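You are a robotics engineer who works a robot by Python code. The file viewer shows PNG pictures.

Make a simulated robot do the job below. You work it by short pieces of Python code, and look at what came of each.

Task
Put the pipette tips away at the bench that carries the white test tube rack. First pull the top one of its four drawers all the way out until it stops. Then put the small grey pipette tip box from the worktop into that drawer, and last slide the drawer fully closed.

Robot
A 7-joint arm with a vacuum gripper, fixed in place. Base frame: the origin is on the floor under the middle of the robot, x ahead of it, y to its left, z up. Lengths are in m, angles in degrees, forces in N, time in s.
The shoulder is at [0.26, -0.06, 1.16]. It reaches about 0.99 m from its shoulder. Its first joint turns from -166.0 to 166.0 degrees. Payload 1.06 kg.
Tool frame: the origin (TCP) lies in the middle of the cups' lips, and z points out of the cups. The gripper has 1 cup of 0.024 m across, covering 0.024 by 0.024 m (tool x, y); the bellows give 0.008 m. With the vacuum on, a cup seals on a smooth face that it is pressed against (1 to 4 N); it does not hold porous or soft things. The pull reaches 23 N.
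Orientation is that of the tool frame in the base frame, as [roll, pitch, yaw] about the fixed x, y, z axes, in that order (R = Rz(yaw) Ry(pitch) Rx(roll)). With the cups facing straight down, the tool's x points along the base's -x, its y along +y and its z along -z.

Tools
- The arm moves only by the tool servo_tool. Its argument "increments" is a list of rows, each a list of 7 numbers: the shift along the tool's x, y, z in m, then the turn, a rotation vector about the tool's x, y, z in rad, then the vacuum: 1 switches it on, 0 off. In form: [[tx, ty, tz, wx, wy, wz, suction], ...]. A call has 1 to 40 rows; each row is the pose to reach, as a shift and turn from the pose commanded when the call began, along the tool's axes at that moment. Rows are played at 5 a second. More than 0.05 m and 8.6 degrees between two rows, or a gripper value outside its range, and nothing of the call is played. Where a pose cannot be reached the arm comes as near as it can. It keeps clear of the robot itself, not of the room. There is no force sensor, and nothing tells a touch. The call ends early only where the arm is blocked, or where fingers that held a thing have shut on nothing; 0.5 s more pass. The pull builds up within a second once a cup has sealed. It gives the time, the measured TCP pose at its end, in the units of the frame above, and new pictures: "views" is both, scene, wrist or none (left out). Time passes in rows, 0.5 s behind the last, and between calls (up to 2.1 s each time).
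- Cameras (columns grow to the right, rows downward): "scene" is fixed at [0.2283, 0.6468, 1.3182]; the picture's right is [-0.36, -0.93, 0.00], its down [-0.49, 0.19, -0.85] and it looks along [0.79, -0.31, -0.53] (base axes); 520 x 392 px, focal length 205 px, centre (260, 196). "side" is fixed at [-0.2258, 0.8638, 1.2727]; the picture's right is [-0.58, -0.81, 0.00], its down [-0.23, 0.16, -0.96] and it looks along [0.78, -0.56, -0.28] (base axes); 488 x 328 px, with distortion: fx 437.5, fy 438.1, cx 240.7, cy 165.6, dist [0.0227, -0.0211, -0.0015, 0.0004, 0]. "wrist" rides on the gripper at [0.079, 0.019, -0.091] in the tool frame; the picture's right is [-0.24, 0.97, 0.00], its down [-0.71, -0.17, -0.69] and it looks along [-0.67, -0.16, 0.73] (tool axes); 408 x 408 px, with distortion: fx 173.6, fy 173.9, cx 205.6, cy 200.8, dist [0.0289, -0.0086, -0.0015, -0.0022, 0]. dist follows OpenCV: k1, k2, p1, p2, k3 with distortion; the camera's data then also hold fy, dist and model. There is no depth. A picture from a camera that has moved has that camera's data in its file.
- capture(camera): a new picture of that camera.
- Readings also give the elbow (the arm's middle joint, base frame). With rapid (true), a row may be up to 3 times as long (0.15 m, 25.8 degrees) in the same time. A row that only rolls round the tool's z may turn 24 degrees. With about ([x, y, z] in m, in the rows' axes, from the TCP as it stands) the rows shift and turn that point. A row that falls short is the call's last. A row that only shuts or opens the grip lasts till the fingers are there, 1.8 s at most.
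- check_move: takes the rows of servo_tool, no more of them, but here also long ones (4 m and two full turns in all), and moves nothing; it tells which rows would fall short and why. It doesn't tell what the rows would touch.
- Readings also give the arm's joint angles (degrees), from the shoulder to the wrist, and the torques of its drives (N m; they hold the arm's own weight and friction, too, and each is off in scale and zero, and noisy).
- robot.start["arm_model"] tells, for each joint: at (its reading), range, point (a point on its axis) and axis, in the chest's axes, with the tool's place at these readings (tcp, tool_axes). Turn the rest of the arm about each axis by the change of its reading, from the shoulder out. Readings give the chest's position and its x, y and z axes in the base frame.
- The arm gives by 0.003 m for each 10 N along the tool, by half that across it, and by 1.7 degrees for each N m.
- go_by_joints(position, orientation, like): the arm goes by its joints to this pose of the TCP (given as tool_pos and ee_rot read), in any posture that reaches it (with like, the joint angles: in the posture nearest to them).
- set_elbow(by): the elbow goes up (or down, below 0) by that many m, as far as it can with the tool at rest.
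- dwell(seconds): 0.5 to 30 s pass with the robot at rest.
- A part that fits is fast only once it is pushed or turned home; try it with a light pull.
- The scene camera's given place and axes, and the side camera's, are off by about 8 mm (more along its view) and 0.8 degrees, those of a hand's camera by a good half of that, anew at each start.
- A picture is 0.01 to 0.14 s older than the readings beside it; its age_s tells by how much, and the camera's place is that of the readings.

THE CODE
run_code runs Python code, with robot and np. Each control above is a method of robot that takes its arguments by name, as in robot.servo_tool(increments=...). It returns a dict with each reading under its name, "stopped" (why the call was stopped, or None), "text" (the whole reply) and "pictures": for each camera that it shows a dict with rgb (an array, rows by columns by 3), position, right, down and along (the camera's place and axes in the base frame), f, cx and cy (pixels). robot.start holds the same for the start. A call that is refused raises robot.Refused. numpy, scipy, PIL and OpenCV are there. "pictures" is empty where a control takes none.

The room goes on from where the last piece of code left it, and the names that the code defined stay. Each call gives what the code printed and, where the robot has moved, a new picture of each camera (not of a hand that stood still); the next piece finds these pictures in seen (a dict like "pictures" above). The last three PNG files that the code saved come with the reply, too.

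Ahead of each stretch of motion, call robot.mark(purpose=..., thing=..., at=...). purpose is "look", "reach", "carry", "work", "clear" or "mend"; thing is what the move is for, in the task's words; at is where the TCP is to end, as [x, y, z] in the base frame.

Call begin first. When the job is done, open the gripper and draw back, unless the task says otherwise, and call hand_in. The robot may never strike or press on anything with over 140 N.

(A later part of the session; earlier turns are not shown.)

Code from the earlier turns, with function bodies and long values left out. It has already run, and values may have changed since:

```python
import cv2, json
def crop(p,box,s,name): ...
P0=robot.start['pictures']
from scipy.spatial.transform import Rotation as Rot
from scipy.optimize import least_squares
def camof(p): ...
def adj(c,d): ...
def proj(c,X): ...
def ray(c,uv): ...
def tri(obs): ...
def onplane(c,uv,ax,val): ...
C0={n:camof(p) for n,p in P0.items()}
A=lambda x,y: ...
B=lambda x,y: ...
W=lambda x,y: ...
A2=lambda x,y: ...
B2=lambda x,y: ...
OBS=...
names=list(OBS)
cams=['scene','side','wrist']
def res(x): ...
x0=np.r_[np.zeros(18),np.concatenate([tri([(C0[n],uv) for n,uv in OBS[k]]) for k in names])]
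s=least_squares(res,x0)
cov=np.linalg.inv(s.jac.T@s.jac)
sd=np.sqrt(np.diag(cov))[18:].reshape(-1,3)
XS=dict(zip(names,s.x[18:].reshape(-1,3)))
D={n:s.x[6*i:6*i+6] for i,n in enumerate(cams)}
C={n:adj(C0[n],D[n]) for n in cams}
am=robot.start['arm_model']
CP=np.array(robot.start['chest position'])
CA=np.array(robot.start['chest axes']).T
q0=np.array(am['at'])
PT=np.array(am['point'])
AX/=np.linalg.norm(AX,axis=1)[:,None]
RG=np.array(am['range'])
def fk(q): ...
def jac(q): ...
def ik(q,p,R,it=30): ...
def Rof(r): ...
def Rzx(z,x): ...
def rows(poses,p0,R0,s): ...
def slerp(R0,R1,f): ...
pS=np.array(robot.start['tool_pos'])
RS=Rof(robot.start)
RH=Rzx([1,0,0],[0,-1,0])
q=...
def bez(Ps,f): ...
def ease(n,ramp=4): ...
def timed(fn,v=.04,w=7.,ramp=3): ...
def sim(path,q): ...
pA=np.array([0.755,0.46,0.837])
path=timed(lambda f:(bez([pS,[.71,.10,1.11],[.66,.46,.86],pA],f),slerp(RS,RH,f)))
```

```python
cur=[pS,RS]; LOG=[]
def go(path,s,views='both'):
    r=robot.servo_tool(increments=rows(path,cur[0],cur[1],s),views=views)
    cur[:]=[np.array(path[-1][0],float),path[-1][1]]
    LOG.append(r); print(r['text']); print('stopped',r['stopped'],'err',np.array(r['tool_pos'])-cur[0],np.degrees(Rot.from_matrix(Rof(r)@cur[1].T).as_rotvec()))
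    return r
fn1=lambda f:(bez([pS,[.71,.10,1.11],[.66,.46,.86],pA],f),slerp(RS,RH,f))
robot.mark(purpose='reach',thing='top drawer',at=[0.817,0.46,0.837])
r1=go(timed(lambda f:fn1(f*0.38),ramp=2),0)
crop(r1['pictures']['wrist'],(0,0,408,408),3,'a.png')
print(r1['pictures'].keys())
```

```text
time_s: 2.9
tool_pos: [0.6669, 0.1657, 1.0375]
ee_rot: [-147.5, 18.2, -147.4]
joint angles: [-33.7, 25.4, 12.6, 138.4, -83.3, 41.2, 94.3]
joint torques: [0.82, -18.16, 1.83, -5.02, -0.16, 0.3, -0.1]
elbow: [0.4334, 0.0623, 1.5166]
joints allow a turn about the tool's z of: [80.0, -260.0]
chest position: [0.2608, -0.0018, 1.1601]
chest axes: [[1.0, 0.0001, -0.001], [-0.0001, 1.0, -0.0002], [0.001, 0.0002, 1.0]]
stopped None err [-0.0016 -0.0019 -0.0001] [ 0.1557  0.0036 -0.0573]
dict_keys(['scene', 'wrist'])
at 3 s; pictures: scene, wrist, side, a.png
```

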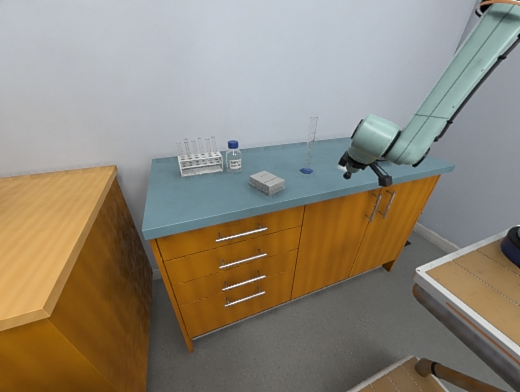

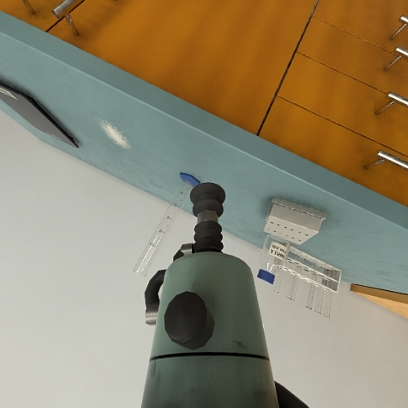

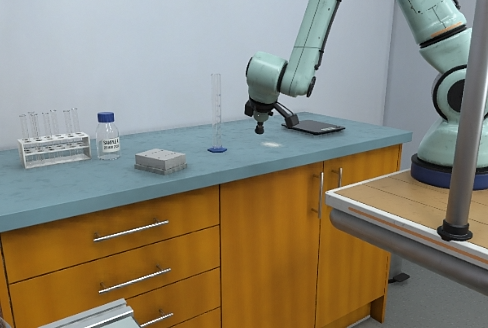

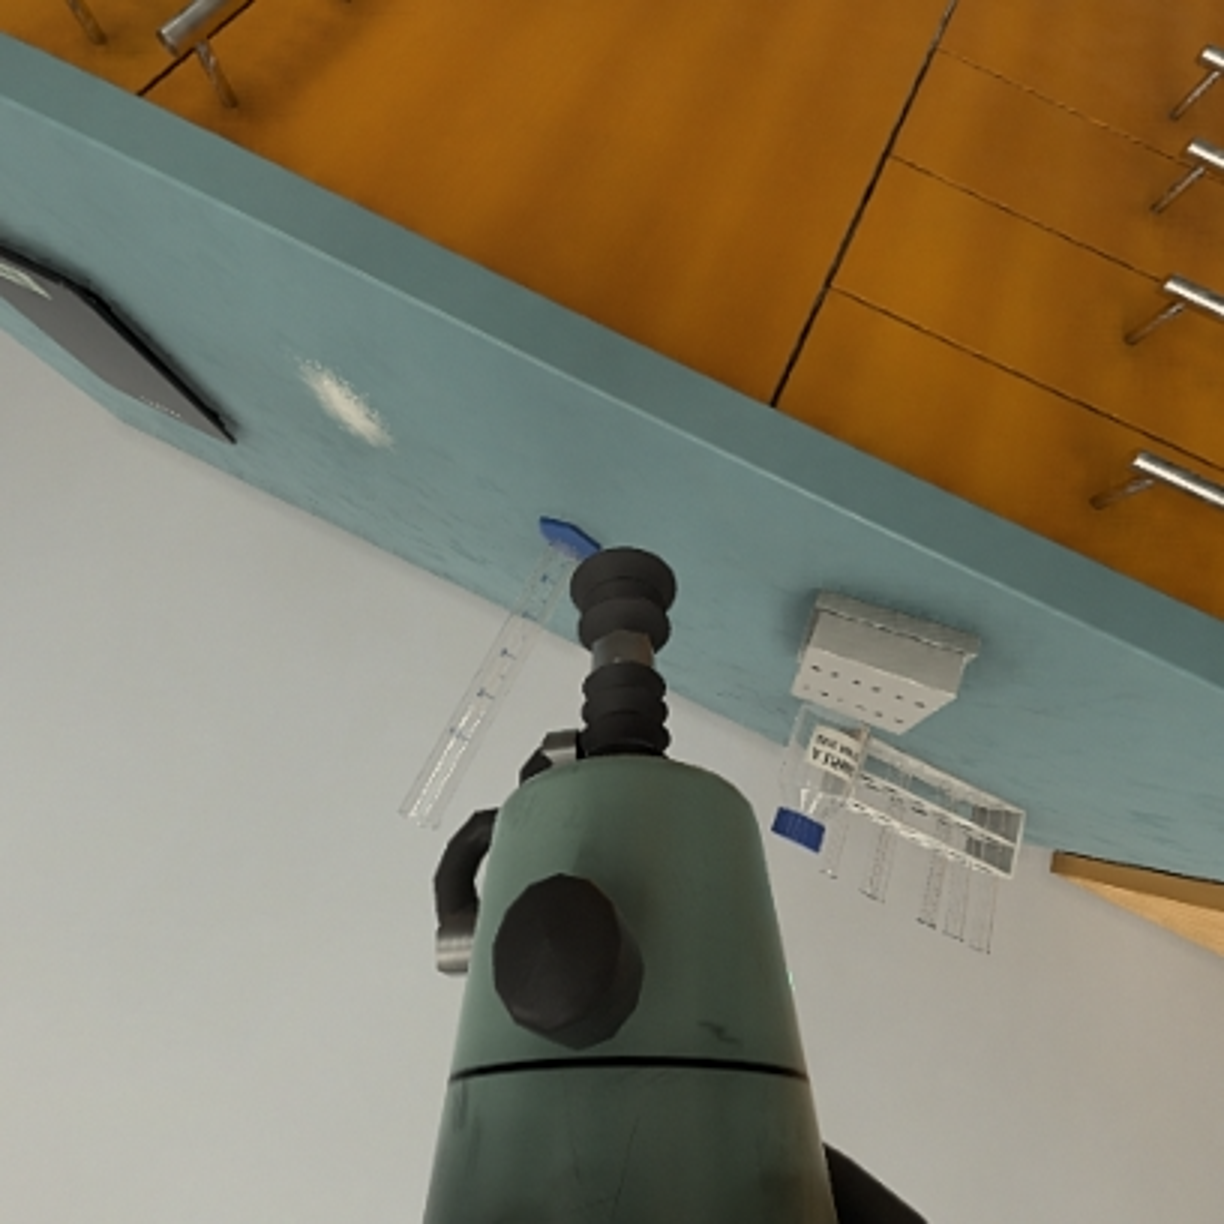

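```python
S1=dict(seen)
r2=go(timed(lambda f:fn1(0.38+f*0.62),ramp=2),0)
crop(r2['pictures']['wrist'],(0,0,408,408),3,'a.png')
crop(r1['pictures']['wrist'],(250,185,340,255),12,'b.png')
crop(S1['side'],(230,90,310,150),12,'c.png')
```

```text
time_s: 6.0
tool_pos: [0.7541, 0.4595, 0.8377]
ee_rot: [-89.8, -0.2, -90.1]
joint angles: [-63.7, 82.8, -9.1, 84.1, -115.3, 76.4, 82.1]
joint torques: [0.73, -30.37, -0.81, -4.96, 0.1, 0.65, -0.11]
elbow: [0.4519, 0.3101, 1.1732]
joints allow a turn about the tool's z of: [120.0, -260.0]
chest position: [0.261, 0.0006, 1.1594]
chest axes: [[1.0, 0.0001, -0.001], [-0.0001, 1.0, -0.0009], [0.001, 0.0009, 1.0]]
stopped None err [-0.0009 -0.0005  0.0007] [-0.2002 -0.1998 -0.0997]
at 6 s; pictures: scene, wrist, side, a.png, b.png, c.png
```

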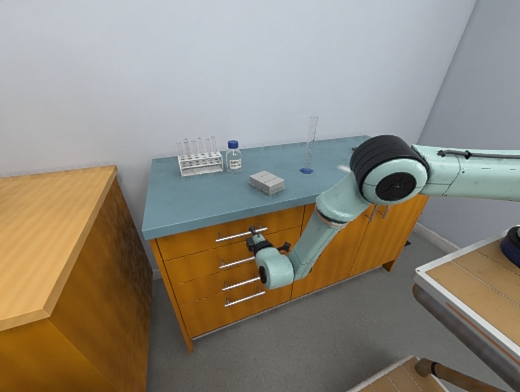

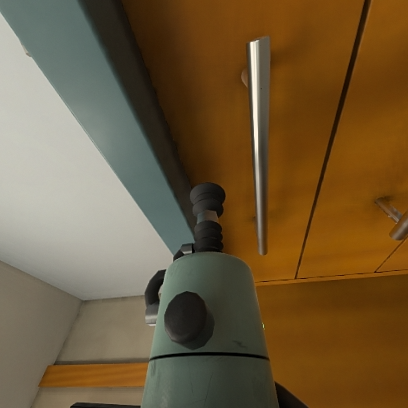

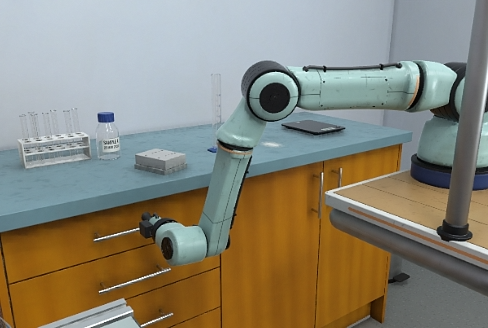

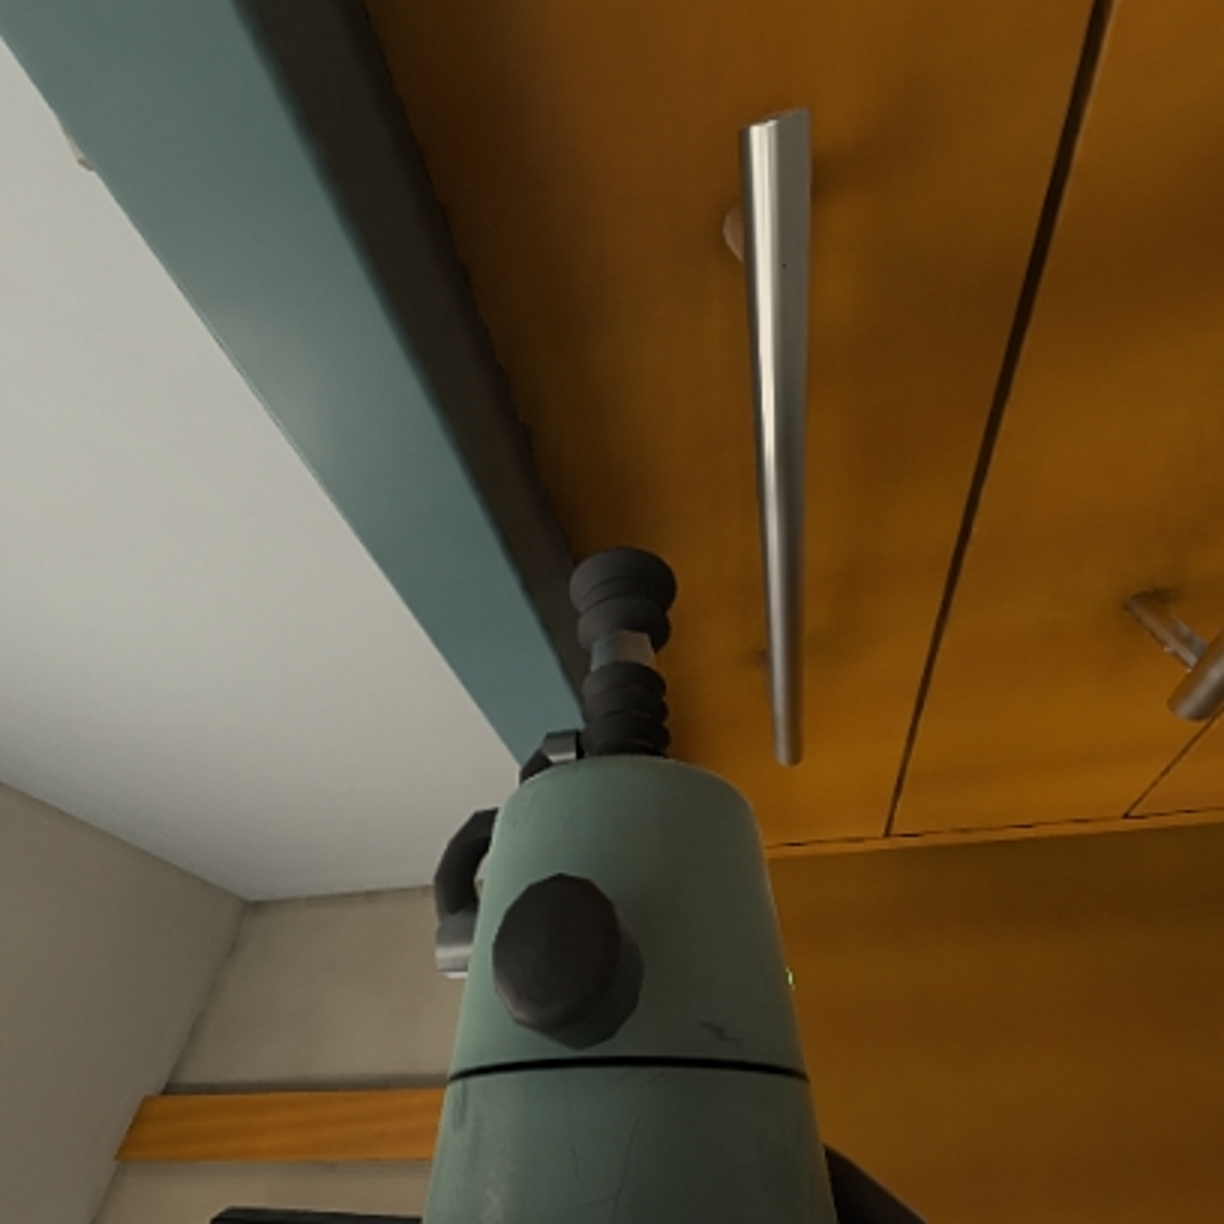

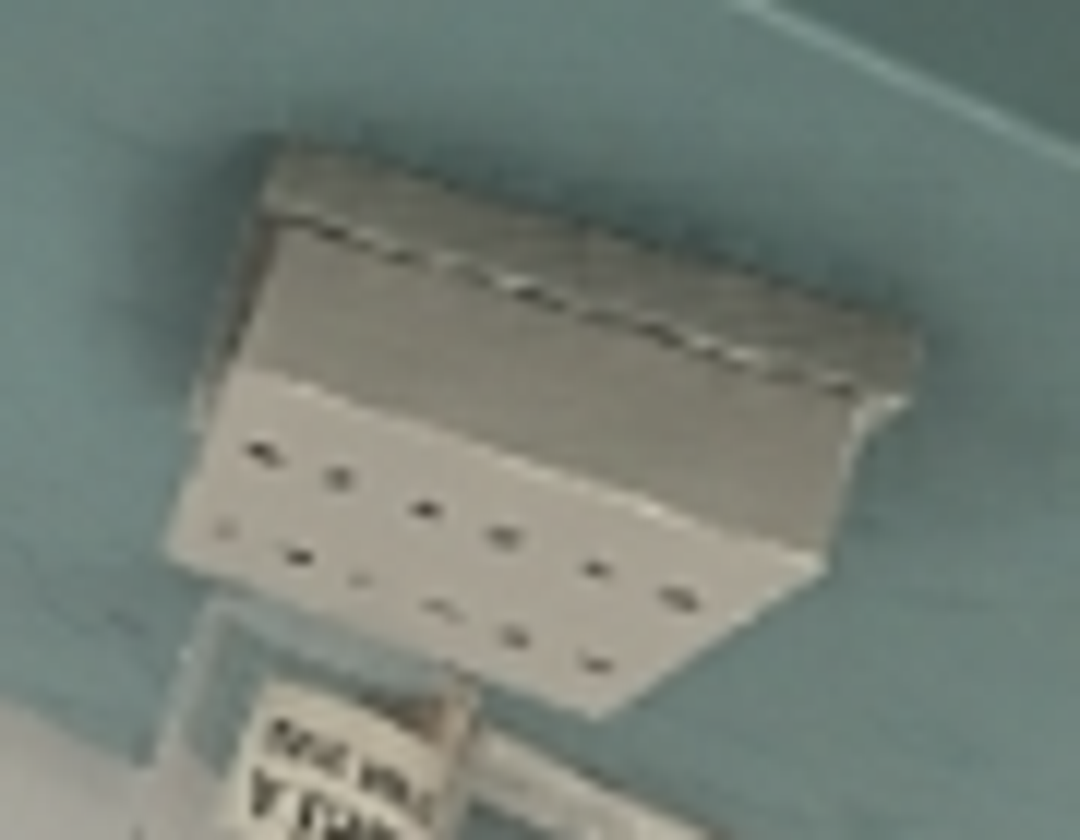

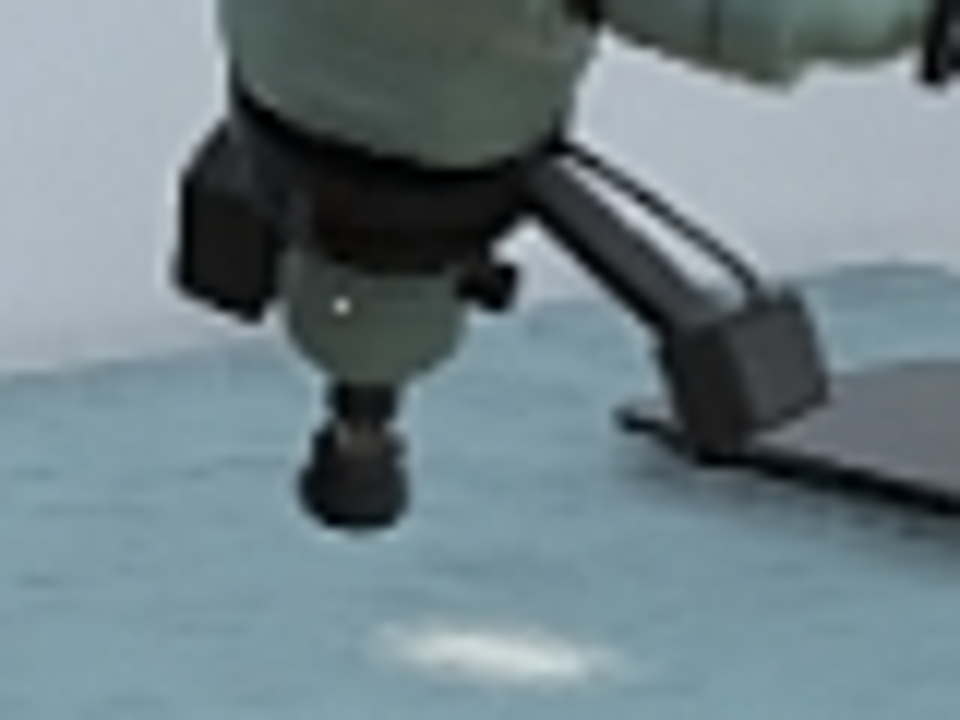

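```python
S2=dict(seen)
C0['w1']=camof(S1['wrist']);C0['w2']=camof(S2['wrist'])
print(S1['wrist']['position'],r1['pictures']['wrist']['position'],S2['wrist']['position'],r2['pictures']['wrist']['position'])
W1=lambda x,y:('w1',(x/3,y/3));W2=lambda x,y:('w2',(x/3,y/3));W1b=lambda x,y:('w1',(250+x/12,185+y/12))
O={k:list(v) for k,v in OBS.items()}
O['h1R']+=[W1(1136,462),W2(774,118)];O['h1L']+=[W2(789,758)];O['h2R']+=[W1(1166,285)];O['h3R']+=[W1(1192,148)];O['h4R']+=[W1(1205,53)];O['h2L']+=[W2(1190,706)]
O['g12']+=[W1(829,286)];O['g23']+=[W1(891,155)];O['g34']+=[W1(936,48)];O['g12L']+=[W2(888,835)];O['g23L']=[W2(1124,817),A(213,932)]
O['powder']+=[W1(345,403)];O['dLt']+=[W1(166,43)];O['cyltop']+=[W1(419,820)]
O['br']+=[W1b(240,366)];O['bf']+=[W1b(828,560)];O['bl']+=[W1b(598,720)];O['bb']+=[W1b(164,555)]
O['tcp1']=[('side',(230+355/12,90+490/12))]
O['cup']=[W(623,588)]
del O['cyltop']
FIX=dict(tcp=np.array(robot.start['tool_pos']),tcp1=np.array(r1['tool_pos']),cup=np.array(robot.start['tool_pos']))
# lines along the bench: name -> observations
LN=dict(gap=[W2(1101,5),W2(1040,262),W2(975,505),W2(925,700),W1(1000,368),W1(1200,459),B(560,826)],
 top=[W2(5,42),W2(200,318),W2(400,593),W2(510,748),W1(5,97),W1(400,293),W1(800,490),W1(1200,695),W(800,545),W(1200,472),W(300,632),B(0,632),B(1200,385),A(62,655),A(990,460)],
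 low=[W2(243,5),W2(400,333),W2(540,622),B(0,714),B(1200,446)],
 inn=[W2(362,5),W2(465,270),W2(560,535)],
 bar=[W2(777,250),W2(782,450),W2(786,650)])
def BA(O,LN,FIX):
    names=list(O);ln=list(LN);allc=sorted({n for o in O.values() for n,_ in o})
    wl=[n for n in allc if n[0]=='w']
    def unpack(x):
        cs={n:adj(C0[n],x[0:6] if n=='scene' else x[6:12] if n=='side' else x[12:18]) for n in allc}
        i=18+3*len(names);j=i+2*len(ln)
        for k,n in enumerate(wl): cs[n]=adj(cs[n],x[j+1+6*k:j+7+6*k])
        return cs,dict(zip(names,x[18:i].reshape(-1,3))),dict(zip(ln,x[i:j].reshape(-1,2))),x[j],x[j+1:].reshape(-1,6)
    def res(x):
        cs,Xs,L,sl,wn=unpack(x);r=list((wn/np.r_[[.0006]*3,[.002]*3]).ravel())
        for i,n in enumerate(cams):
            s=1 if n!='wrist' else .55
            r+=list(x[6*i:6*i+3]/(s*np.array([.005,.005,.009])))+list(x[6*i+3:6*i+6]/(s*np.radians(.5)))
        for k,o in O.items():
            for n,uv in o: r+=list((proj(cs[n],Xs[k])-uv)/.6)
        for k,v in FIX.items(): r+=list((Xs[k]-v)/.0007)
        for k,o in LN.items():
            P=np.array([L[k][0],.46,L[k][1]]);d=np.array([sl,1,0])
            for n,uv in o:
                N=np.cross(P-cs[n]['t'],d);N/=np.linalg.norm(N);r.append(N@ray(cs[n],uv)*cs[n]['fx']/.6)
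        for k,l in [('g12','gap'),('g12L','gap'),('wFR','top'),('h1L','bar'),('h1R','bar')]: r+=[(Xs[k][0]-L[l][0]-sl*(Xs[k][1]-.46))/.0003,(Xs[k][2]-L[l][1])/.0003]
        r+=[(L['top'][0]-L['low'][0])/.0003,(L['inn'][1]-L['low'][1])/.0003]
        for a,b in [('h2L','h2R'),('h4L','h4R'),('wFR','wBR'),('wFR','powder'),('g23','g23L'),('bl','br'),('bf','bb'),('bl','bf')]: r.append((Xs[a][2]-Xs[b][2])/.0005)
        for a,b in [('h1R','h2R'),('h2R','h3R'),('h3R','h4R'),('h1L','h2L'),('h2L','h4L'),('g12','g23'),('g12L','g23L'),('g23','g34'),('g34','gb'),('dLt','dLb')]: r+=list((Xs[a][:2]-Xs[b][:2])/.0005)
        r.append(Xs['foot'][2]/.003)
        return np.array(r)
    x0=np.r_[np.zeros(18),np.concatenate([FIX[k] if k in FIX else tri([(C0[n],uv) for n,uv in O[k]]) for k in names]),[.817,.727,.779,.911,.779,.872,.817,.872,.778,.8],0,np.zeros(6*len(wl))]
    s=least_squares(res,x0,loss='soft_l1',x_scale=.001); print(s.cost,len(s.fun),s.x[:18].reshape(3,6))
    sd=np.sqrt(np.diag(np.linalg.inv(s.jac.T@s.jac)))
    cs,Xs,L,sl,wn=unpack(s.x);_,Xe,Le,sle,_=unpack(sd)
    for k in names: print(k,Xs[k],Xe[k],[np.round(proj(cs[n],Xs[k])-uv,1).tolist() for n,uv in O[k]])
    for k in ln: print(k,L[k],Le[k])
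    print('slope',sl,sle)
    return cs,Xs,L,s.x[12:18]
C,XS,L,DW=BA(O,LN,FIX)
```

```text
[0.5492 0.1704 1.0758] [0.5492 0.1704 1.0758] [0.662  0.3824 0.818 ] [0.662  0.3824 0.818 ]
34.75220305670508 281 [[ 0.0011  0.0007 -0.0123  0.0082  0.0097 -0.0101]
 [-0.0006 -0.0002 -0.0009 -0.0009 -0.0002  0.0023]
 [-0.0021  0.0011  0.0012  0.0035  0.001  -0.0014]]
h1L [0.7784 0.5902 0.7969] [0.0017 0.0019 0.0011] [[0.2, 0.1], [-0.2, 0.5], [-0.0, -0.6]]
h1R [0.7782 0.3906 0.7969] [0.0016 0.0011 0.0011] [[-0.2, -0.1], [-0.6, -0.0], [-0.4, -0.9], [-0.0, -0.0]]
h2L [0.7787 0.5901 0.6534] [0.0018 0.0019 0.0017] [[0.6, 0.1], [0.2, 0.1], [-0.1, 1.4]]
h2R [0.7782 0.3905 0.6535] [0.0016 0.0012 0.0018] [[-0.7, -0.1], [-0.1, 0.1], [0.5, -0.4], [0.1, -0.4]]
h3R [0.7781 0.3906 0.5095] [0.0017 0.0013 0.0026] [[-0.4, -0.1], [-0.0, -0.1], [0.0, 0.1], [-0.7, -0.3]]
h4R [0.7781 0.3905 0.3857] [0.0018 0.0014 0.0035] [[-0.5, 0.1], [0.2, -0.4], [-0.2, 0.0]]
h4L [0.7787 0.5901 0.3857] [0.0018 0.002  0.0035] [[0.1, 0.4], [0.0, 0.5]]
g12 [0.8178 0.2007 0.7248] [0.0017 0.0012 0.0014] [[0.3, 0.1], [-0.1, -0.1], [-0.1, -0.2], [0.9, 0.2]]
g23 [0.8178 0.2009 0.5817] [0.0017 0.0012 0.0022] [[0.5, -0.3], [0.0, -0.6], [-0.8, -0.0], [-0.2, 0.1]]
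g34 [0.8178 0.2008 0.4374] [0.0018 0.0013 0.003 ] [[0.3, -0.1], [0.0, 0.1], [0.6, 0.1]]
gb [0.8179 0.2008 0.1563] [0.0019 0.0014 0.0075] [[-0.4, -0.4], [-0.1, -0.7]]
g12L [0.818  0.7796 0.7248] [0.002  0.0026 0.0014] [[0.1, 0.4], [-0.2, 0.1], [-0.2, 0.1]]
wFR [ 0.7779 -0.6895  0.9092] [0.003  0.0045 0.001 ] [[0.0, -0.4], [-0.3, 0.0], [-0.2, -1.1]]
wBR [ 1.3879 -0.6884  0.9092] [0.0082 0.0066 0.0011] [[0.1, -0.0], [0.3, -0.1], [0.3, 0.2]]
powder [ 0.9339 -0.0985  0.9093] [0.0027 0.0021 0.0011] [[0.3, 0.2], [0.6, 0.7], [-0.5, -0.0], [0.6, 0.5]]
cyl [0.9766 0.1026 0.9125] [0.0033 0.0017 0.0021] [[-0.0, 0.1], [0.3, 0.4], [0.2, 0.5]]
tcp [ 0.5819 -0.1048  1.1506] [0.0007 0.0007 0.0007] [[0.0, -0.4], [0.1, 0.2]]
dLt [ 0.7795 -0.1937  0.8304] [0.002  0.0019 0.002 ] [[0.4, -0.4], [-0.1, -0.4], [-0.1, -0.1], [0.2, -0.2]]
dLb [ 0.7794 -0.1937  0.66  ] [0.0021 0.0019 0.0027] [[-0.2, 0.1], [-0.2, 0.0], [-0.1, 0.3]]
bl [0.9403 0.4047 0.9511] [0.0029 0.0016 0.0012] [[-0.1, 0.4], [-0.0, 0.0], [-0.1, 0.0]]
bb [0.9689 0.326  0.9511] [0.0033 0.0016 0.0012] [[0.3, -0.0], [-0.2, 0.3], [-0.1, -0.1]]
br [0.8589 0.2859 0.9512] [0.0025 0.0014 0.0012] [[-0.0, 0.2], [0.0, 0.3], [-0.1, 0.2]]
bf [0.8305 0.3642 0.9511] [0.0022 0.0015 0.0012] [[0.3, -0.0], [0.1, 0.2], [-0.1, 0.9]]
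cart [0.3637 0.2286 0.9682] [0.0024 0.0037 0.0026] [[-0.1, 0.1], [0.1, -0.1]]
foot [ 0.8135 -0.6854 -0.0002] [0.0052 0.0064 0.003 ] [[-0.2, 0.4], [0.1, -0.3]]
g23L [0.8179 0.7797 0.5818] [0.002  0.0027 0.0022] [[0.5, -0.5], [-0.3, -0.4]]
tcp1 [0.667  0.1658 1.0375] [0.0007 0.0007 0.0007] [[0.3, -0.0]]
cup [ 0.5815 -0.1049  1.1504] [0.0008 0.0006 0.0007] [[0.1, 0.2]]
gap [0.8179 0.7248] [0.0017 0.0014]
top [0.7784 0.9092] [0.0014 0.001 ]
low [0.7783 0.8719] [0.0014 0.001 ]
inn [0.8363 0.8719] [0.003 0.001]
bar [0.7783 0.7968] [0.0016 0.0011]
slope 0.0004041394527277039 0.0028548709947131376
at 6 s; pictures: none, as the robot has not moved
```

```python
robot.mark(purpose='reach',thing='top drawer',at=[0.823,0.46,0.836])
H=lambda x:(np.array([x,.46,.836]),RH)
r3=go([H(x) for x in [.770,.790,.806,.815,.820,.823]],[0,0,0,1,1,1])
crop(r3['pictures']['wrist'],(140,140,280,280),7,'a.png')
crop(r2['pictures']['wrist'],(140,140,280,280),7,'b.png')
```

```text
time_s: 7.3
tool_pos: [0.8181, 0.4581, 0.8386]
ee_rot: [-89.8, -0.2, -90.3]
joint angles: [-59.3, 85.9, -11.8, 75.0, -117.4, 70.5, 78.7]
joint torques: [14.98, -37.51, -10.8, -11.97, 1.17, 0.22, -0.22]
elbow: [0.4795, 0.2932, 1.1505]
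joints allow a turn about the tool's z of: [120.0, -250.0]
chest position: [0.2606, 0.0004, 1.1589]
chest axes: [[1.0, 0.0, -0.0003], [0.0, 1.0, -0.0006], [0.0003, 0.0006, 1.0]]
stopped None err [-0.0049 -0.0019  0.0026] [-0.2005 -0.1995 -0.2997]
at 7 s; pictures: scene, wrist, side, a.png, b.png
```

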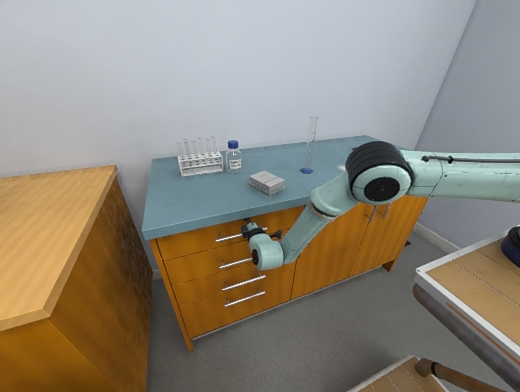

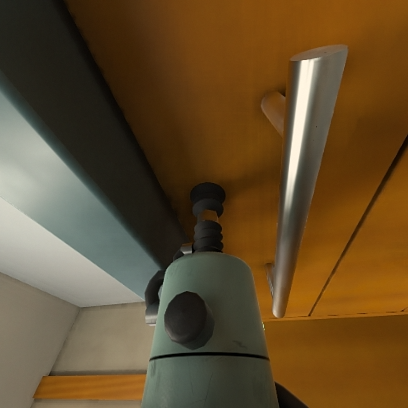

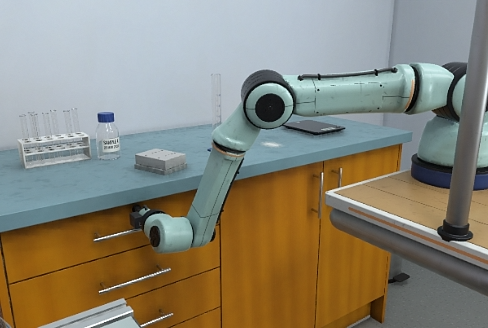

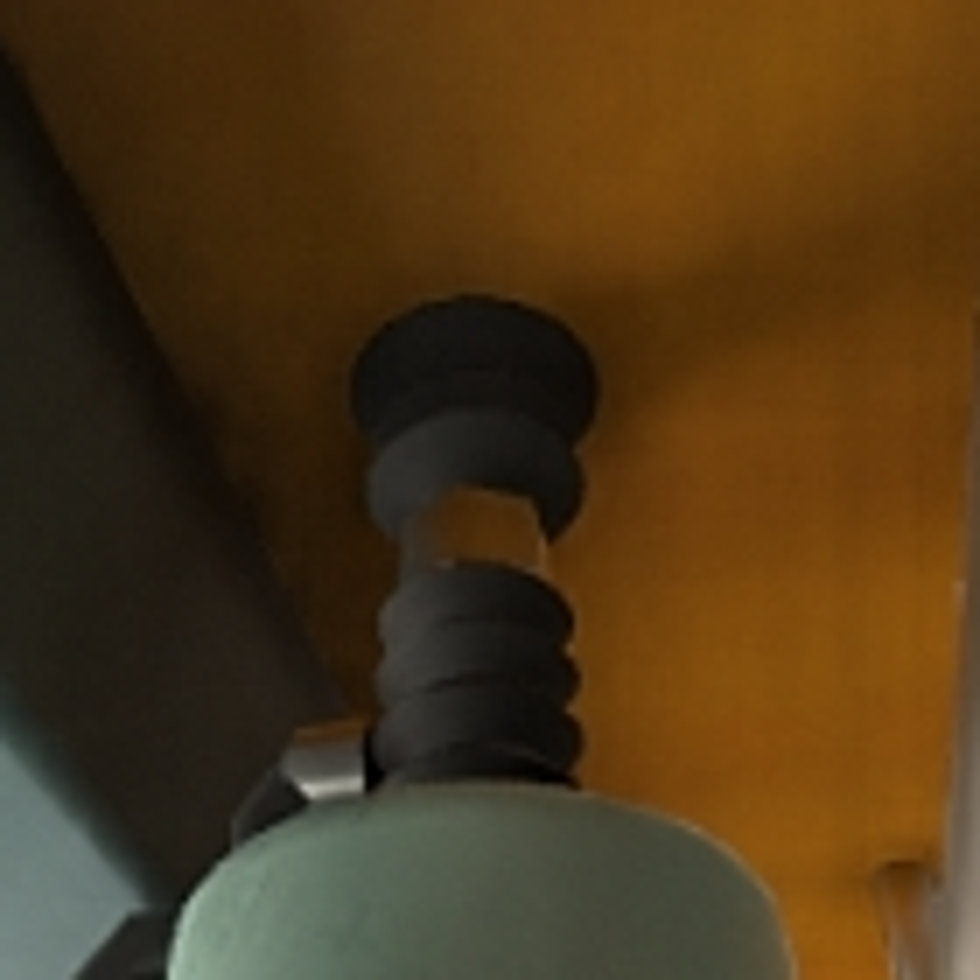

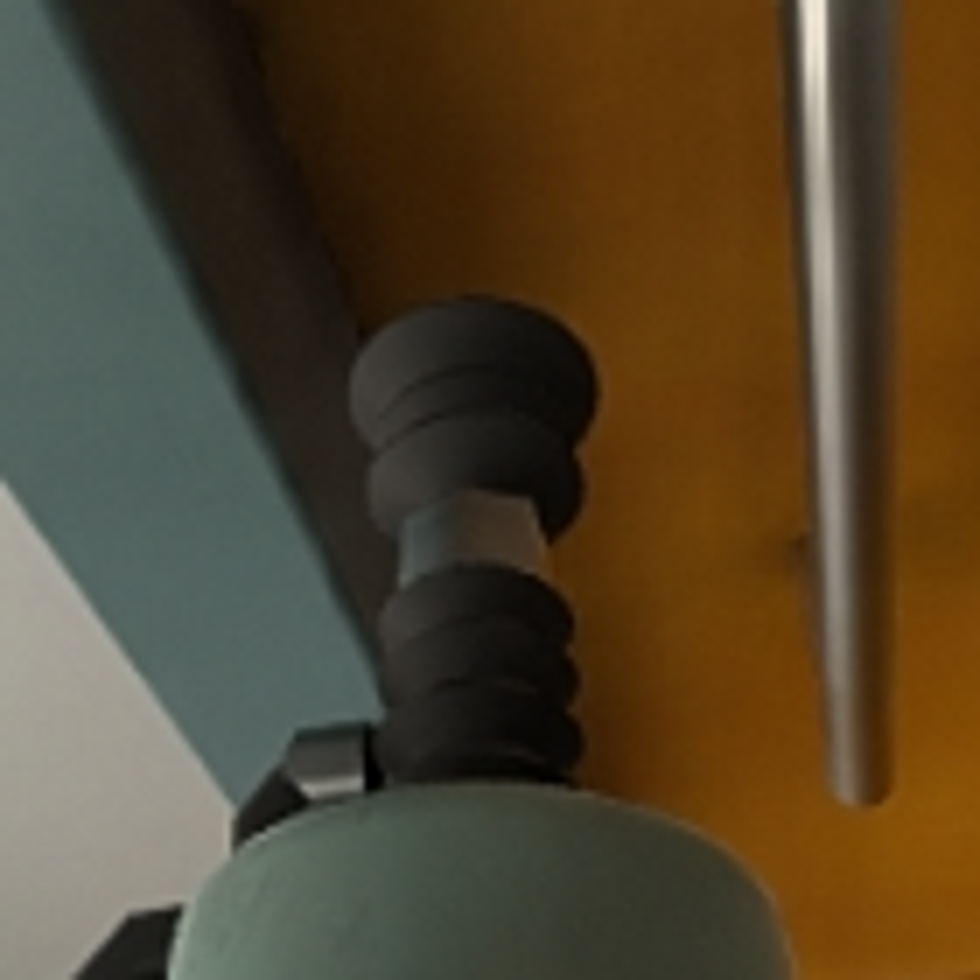

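```python
S3=dict(seen)
robot.mark(purpose='work',thing='top drawer',at=[0.72,0.46,0.836])
r4=go([H(x) for x in [.820,.818,.815,.810,.802,.790,.775,.758,.741,.728,.72]],1)
crop(r4['pictures']['scene'],(130,150,330,330),5,'a.png')
```

```text
time_s: 9.9
tool_pos: [0.7202, 0.4587, 0.8375]
ee_rot: [-89.8, -0.1, -90.4]
joint angles: [-65.5, 81.7, -7.2, 88.0, -114.1, 79.5, 83.4]
joint torques: [9.75, -32.84, -7.18, -7.7, 1.19, 0.7, -0.14]
elbow: [0.4369, 0.3161, 1.1819]
joints allow a turn about the tool's z of: [120.0, -260.0]
chest position: [0.2611, 0.0008, 1.1588]
chest axes: [[1.0, 0.0, -0.0007], [0.0, 1.0, -0.0008], [0.0007, 0.0008, 1.0]]
stopped None err [ 0.0002 -0.0013  0.0015] [-0.1007 -0.1997 -0.3998]
at 10 s; pictures: scene, wrist, side, a.png
```

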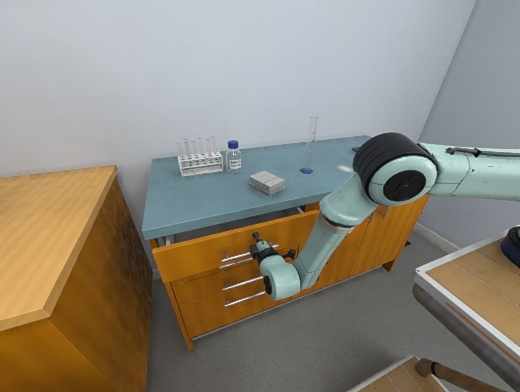

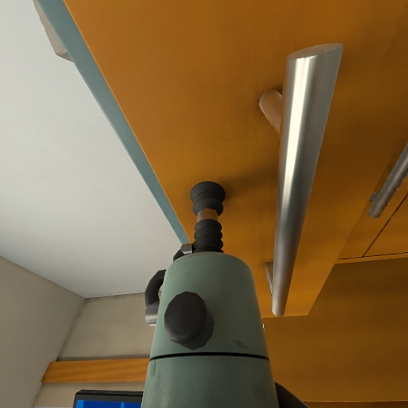

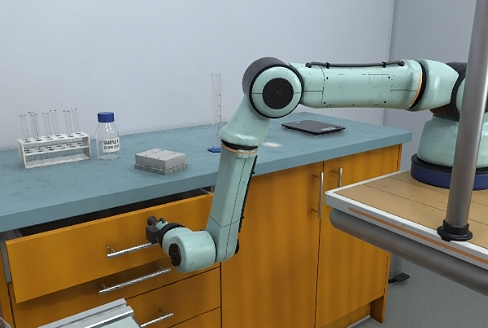

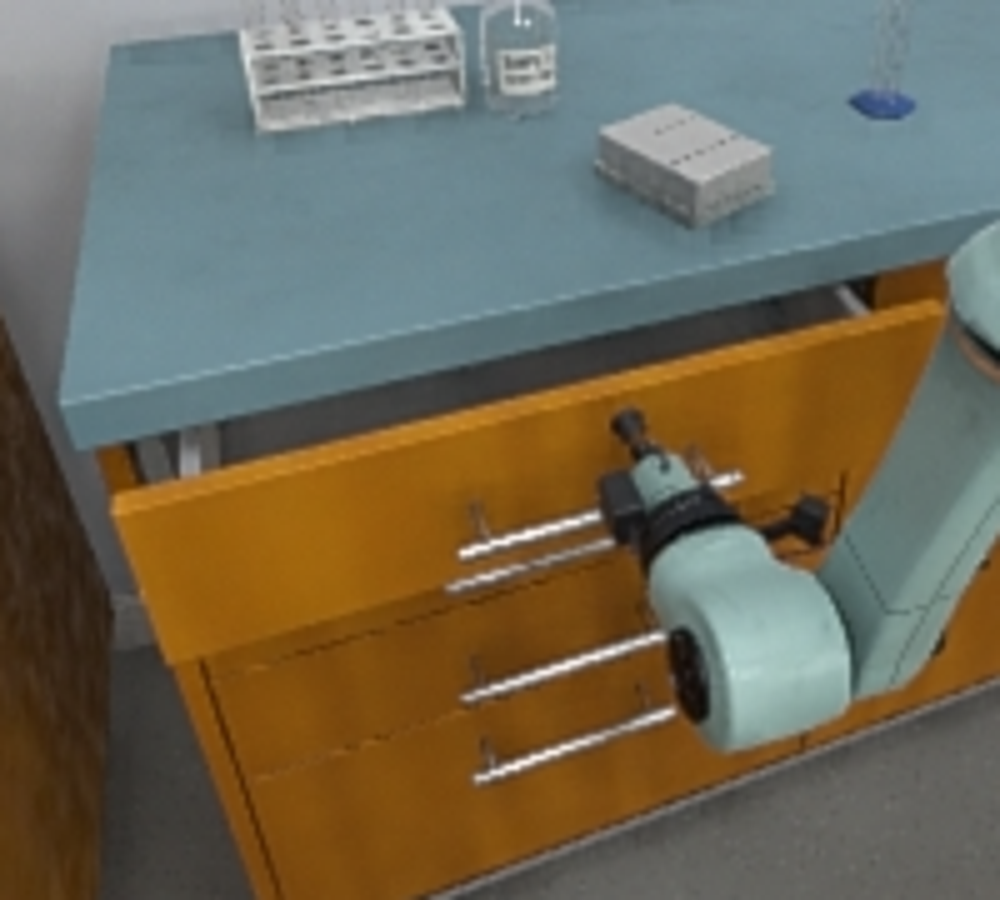

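```python
S4=dict(seen)
def Ggrav(q):
    p,R,pts,axs=fk(q); cols=[]
    for P,n in [(pts[3],3),(pts[5]+0.068*axs[5],4),(pts[5],5),(p,6)]:
        c=np.zeros(7); c[:n]=np.cross(axs[:n],P-pts[:n])[:,2]*9.81; cols.append(c)
    return np.array(cols).T
FREE=[robot.start,r1,r2]
def fitg():
    global gm
    Am=np.vstack([np.c_[Ggrav(r['joint angles']),np.eye(7)] for r in FREE]+[np.c_[np.zeros((7,4)),.3*np.eye(7)]]); b=np.r_[np.concatenate([r['joint torques'] for r in FREE]),np.zeros(7)]
    gm=np.linalg.lstsq(Am,b,rcond=None)[0]; print(gm,(Am@gm-b)[:-7].reshape(-1,7))
fitg()
def wrench(r):
    q=r['joint angles']; dt=np.array(r['joint torques'])-np.c_[Ggrav(q),np.eye(7)]@gm; J=jac(q)
    w=np.linalg.lstsq(J.T,dt,rcond=None)[0]; print('dt',dt.round(2),'F on env',w[:3].round(1),'M',w[3:].round(2),'res',(J.T@w-dt).round(2)); return w
for r in [r2,r3,r4]: wrench(r); print(fk(r['joint angles'])[0],r['tool_pos'])
c=robot.capture(camera='wrist'); print(c['text'])
```

```text
[ 3.6468  1.4178  0.9828  0.3195  0.5955 -0.2184  1.1532 -0.5082  0.0534  0.0112 -0.1003] [[ 0.3055 -0.0378 -0.1022  0.0638 -0.0742 -0.0189 -0.0003]
 [-0.2245  0.1076  0.1091 -0.212  -0.0086  0.0419 -0.0003]
 [-0.1345 -0.0502 -0.1107  0.1939  0.0779 -0.0241  0.0097]]
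dt [ 0.13  0.05  0.11 -0.19 -0.08  0.02 -0.01] F on env [ 0.6  0.7 -0.6] M [ 0.03 -0.06 -0.09] res [-0.08  0.01 -0.11  0.01  0.08 -0.08  0.04]
[0.7519 0.4587 0.8396] [0.7541, 0.4595, 0.8377]
dt [14.38 -6.13 -9.48 -6.31  0.94 -0.4  -0.12] F on env [35.8  7.8 -2.8] M [-0.13 -0.42 -0.23] res [ 0.01 -0.    0.02 -0.   -0.01  0.01 -0.01]
[0.8171 0.457  0.8379] [0.8181, 0.4581, 0.8386]
dt [ 9.15 -2.9  -6.61 -3.38  1.04  0.07 -0.04] F on env [19.6  3.1 -1.1] M [-0.03 -0.31 -0.42] res [-0.02  0.   -0.03  0.    0.02 -0.02  0.01]
[0.719  0.4572 0.8385] [0.7202, 0.4587, 0.8375]
taken
at 10 s; pictures: none, as the robot has not moved
```

```python
H=lambda x:(np.array([x,.4595,.8365]),RH)
robot.mark(purpose='work',thing='top drawer',at=[0.56,0.4595,0.8365])
r5=go([H(.72-.16*e) for e in ease(12,3)],1); wrench(r5)
crop(r5['pictures']['scene'],(110,150,360,392),4,'a.png')
```

```text
time_s: 12.7
tool_pos: [0.5618, 0.4577, 0.8379]
ee_rot: [-89.8, -0.1, -90.4]
joint angles: [-76.5, 78.9, 0.7, 99.6, -103.1, 90.6, 88.3]
joint torques: [9.81, -29.45, -6.54, -5.47, 0.71, 0.02, -0.12]
elbow: [0.354, 0.3438, 1.2015]
joints allow a turn about the tool's z of: [90.0, -260.0]
chest position: [0.2608, 0.0006, 1.1589]
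chest axes: [[1.0, 0.0, -0.0005], [0.0, 1.0, -0.0007], [0.0005, 0.0007, 1.0]]
stopped None err [ 0.0018 -0.0018  0.0014] [-0.1007 -0.1997 -0.3998]
dt [ 9.21 -1.12 -7.44 -2.66  0.68 -0.61 -0.02] F on env [20.3  4.1 -2.9] M [-0.04 -0.1  -0.03] res [ 0.09  0.    0.11 -0.   -0.08  0.1  -0.02]
at 13 s; pictures: scene, wrist, side, a.png
```

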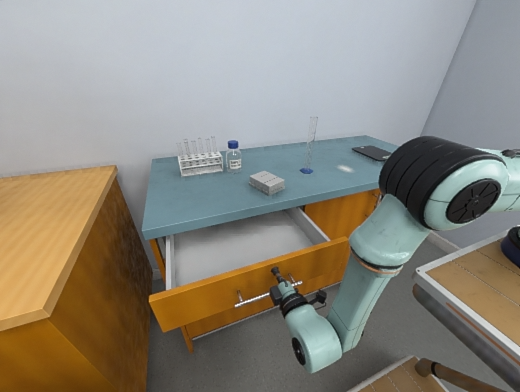

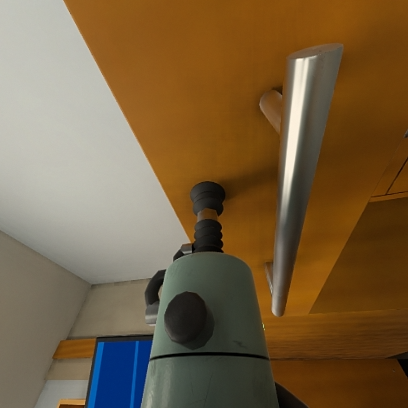

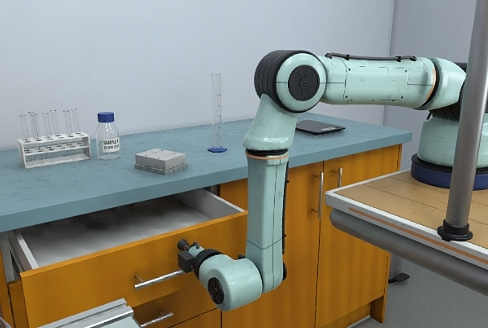

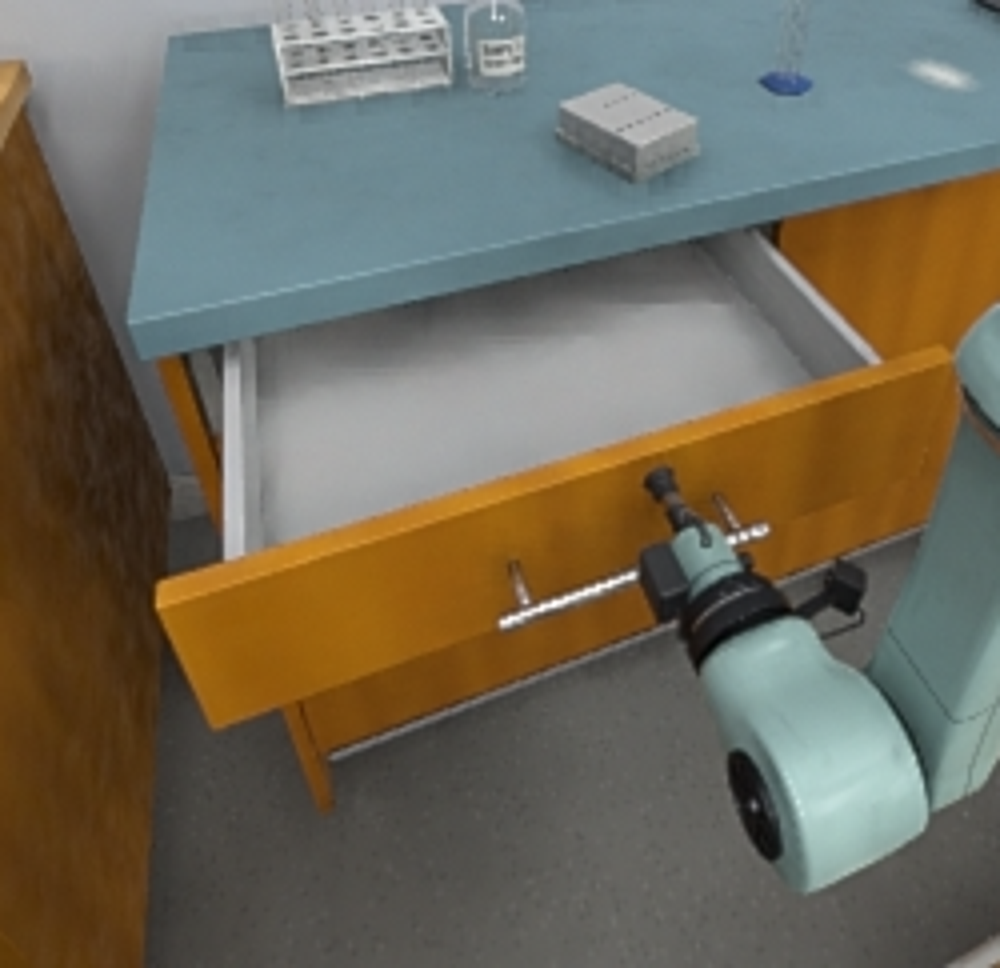

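```python
S5=dict(seen)
robot.mark(purpose='work',thing='top drawer',at=[0.49,0.4595,0.8365])
r6=go([H(.56-.07*e) for e in ease(8,2)],1); wrench(r6)
crop(r6['pictures']['scene'],(110,150,390,392),4,'a.png')
```

```text
time_s: 14.7
tool_pos: [0.491, 0.4597, 0.8375]
ee_rot: [-90.0, -0.2, -90.2]
joint angles: [-81.0, 78.7, 5.5, 101.7, -97.7, 95.6, 89.5]
joint torques: [9.92, -31.57, -6.94, -5.2, 1.12, 1.54, -0.17]
elbow: [0.3199, 0.3485, 1.1996]
joints allow a turn about the tool's z of: [80.0, -260.0]
chest position: [0.261, 0.0006, 1.1595]
chest axes: [[1.0, 0.0, -0.0006], [0.0, 1.0, -0.001], [0.0006, 0.001, 1.0]]
stopped None err [0.001  0.0002 0.001 ] [-0.2     0.0003 -0.2   ]
dt [ 9.32 -3.61 -8.77 -2.76  1.15  0.91 -0.07] F on env [19.1  3.6  2.7] M [-0.1  -0.57 -0.46] res [ 0.17  0.02  0.19 -0.   -0.14  0.19 -0.03]
at 15 s; pictures: scene, wrist, side, a.png
```

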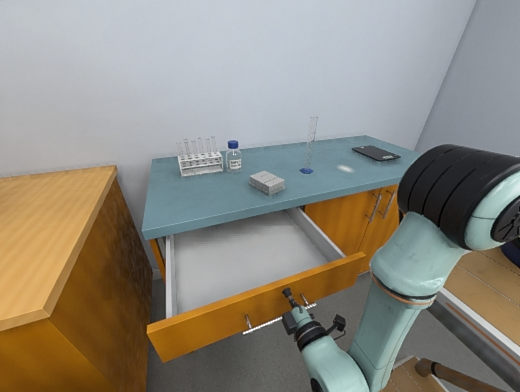

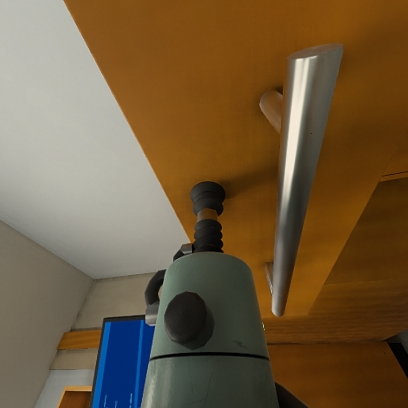

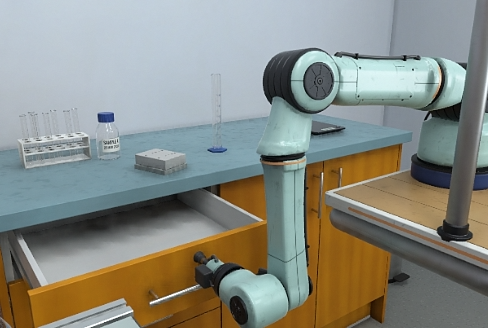

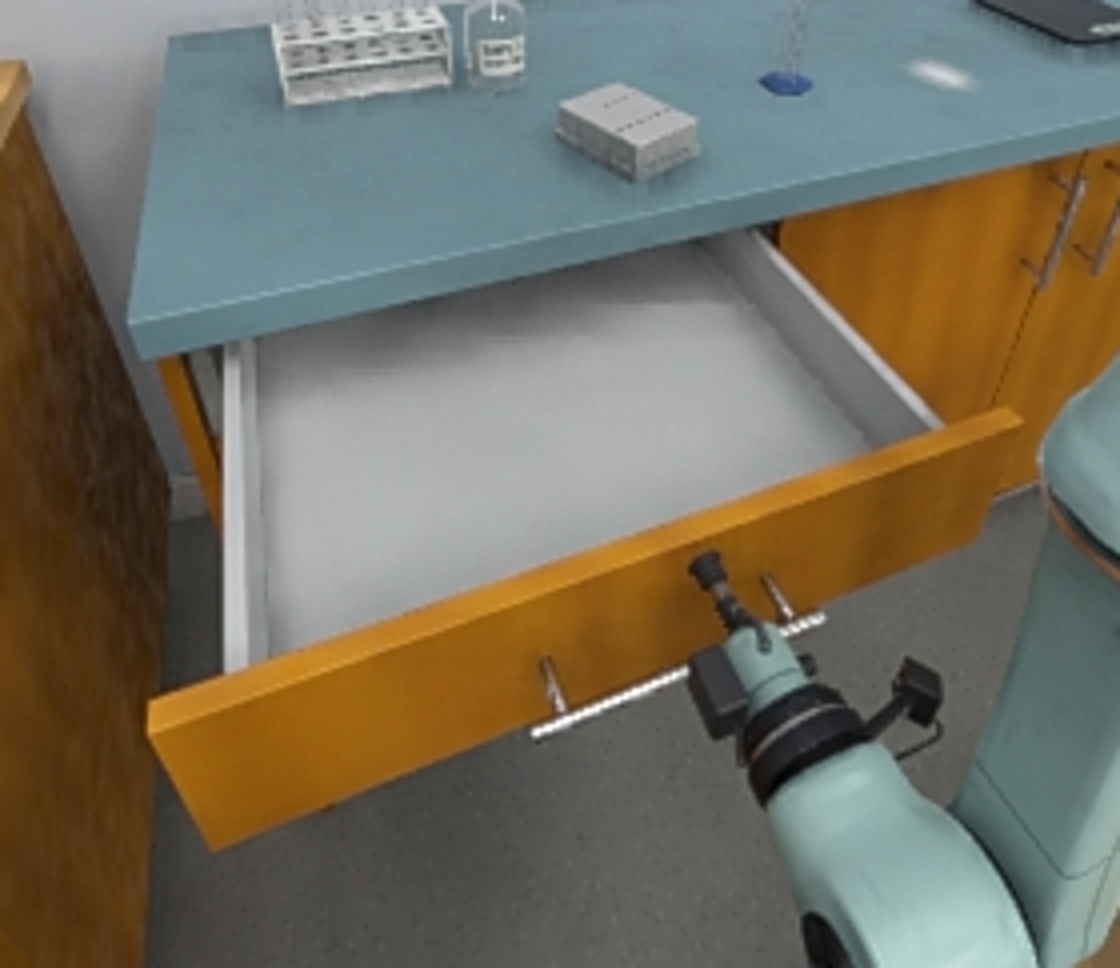

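```python
S6=dict(seen)
robot.mark(purpose='work',thing='top drawer',at=[0.44,0.4595,0.8365])
r7=go([H(.49-.05*e) for e in ease(7,2)],1); wrench(r7)
crop(r7['pictures']['scene'],(110,150,390,392),4,'a.png')
```

```text
time_s: 16.5
tool_pos: [0.4402, 0.4593, 0.8373]
ee_rot: [-89.8, -0.2, -90.2]
joint angles: [-84.8, 78.9, 8.4, 101.9, -93.3, 98.5, 90.1]
joint torques: [10.03, -28.47, -5.98, -3.61, 1.21, 0.69, -0.13]
elbow: [0.2938, 0.353, 1.1988]
joints allow a turn about the tool's z of: [80.0, -260.0]
chest position: [0.2609, 0.0005, 1.1596]
chest axes: [[1.0, -0.0001, -0.0004], [0.0001, 1.0, -0.0009], [0.0004, 0.0009, 1.0]]
stopped None err [ 0.0002 -0.0002  0.0008] [-0.2003 -0.1997 -0.1997]
dt [ 9.43 -0.62 -8.36 -1.28  1.28  0.06 -0.03] F on env [18.9  2.  -1.1] M [-0.04 -0.54 -0.23] res [ 0.22  0.03  0.24 -0.   -0.17  0.24 -0.01]
at 16 s; pictures: scene, wrist, side, a.png
```

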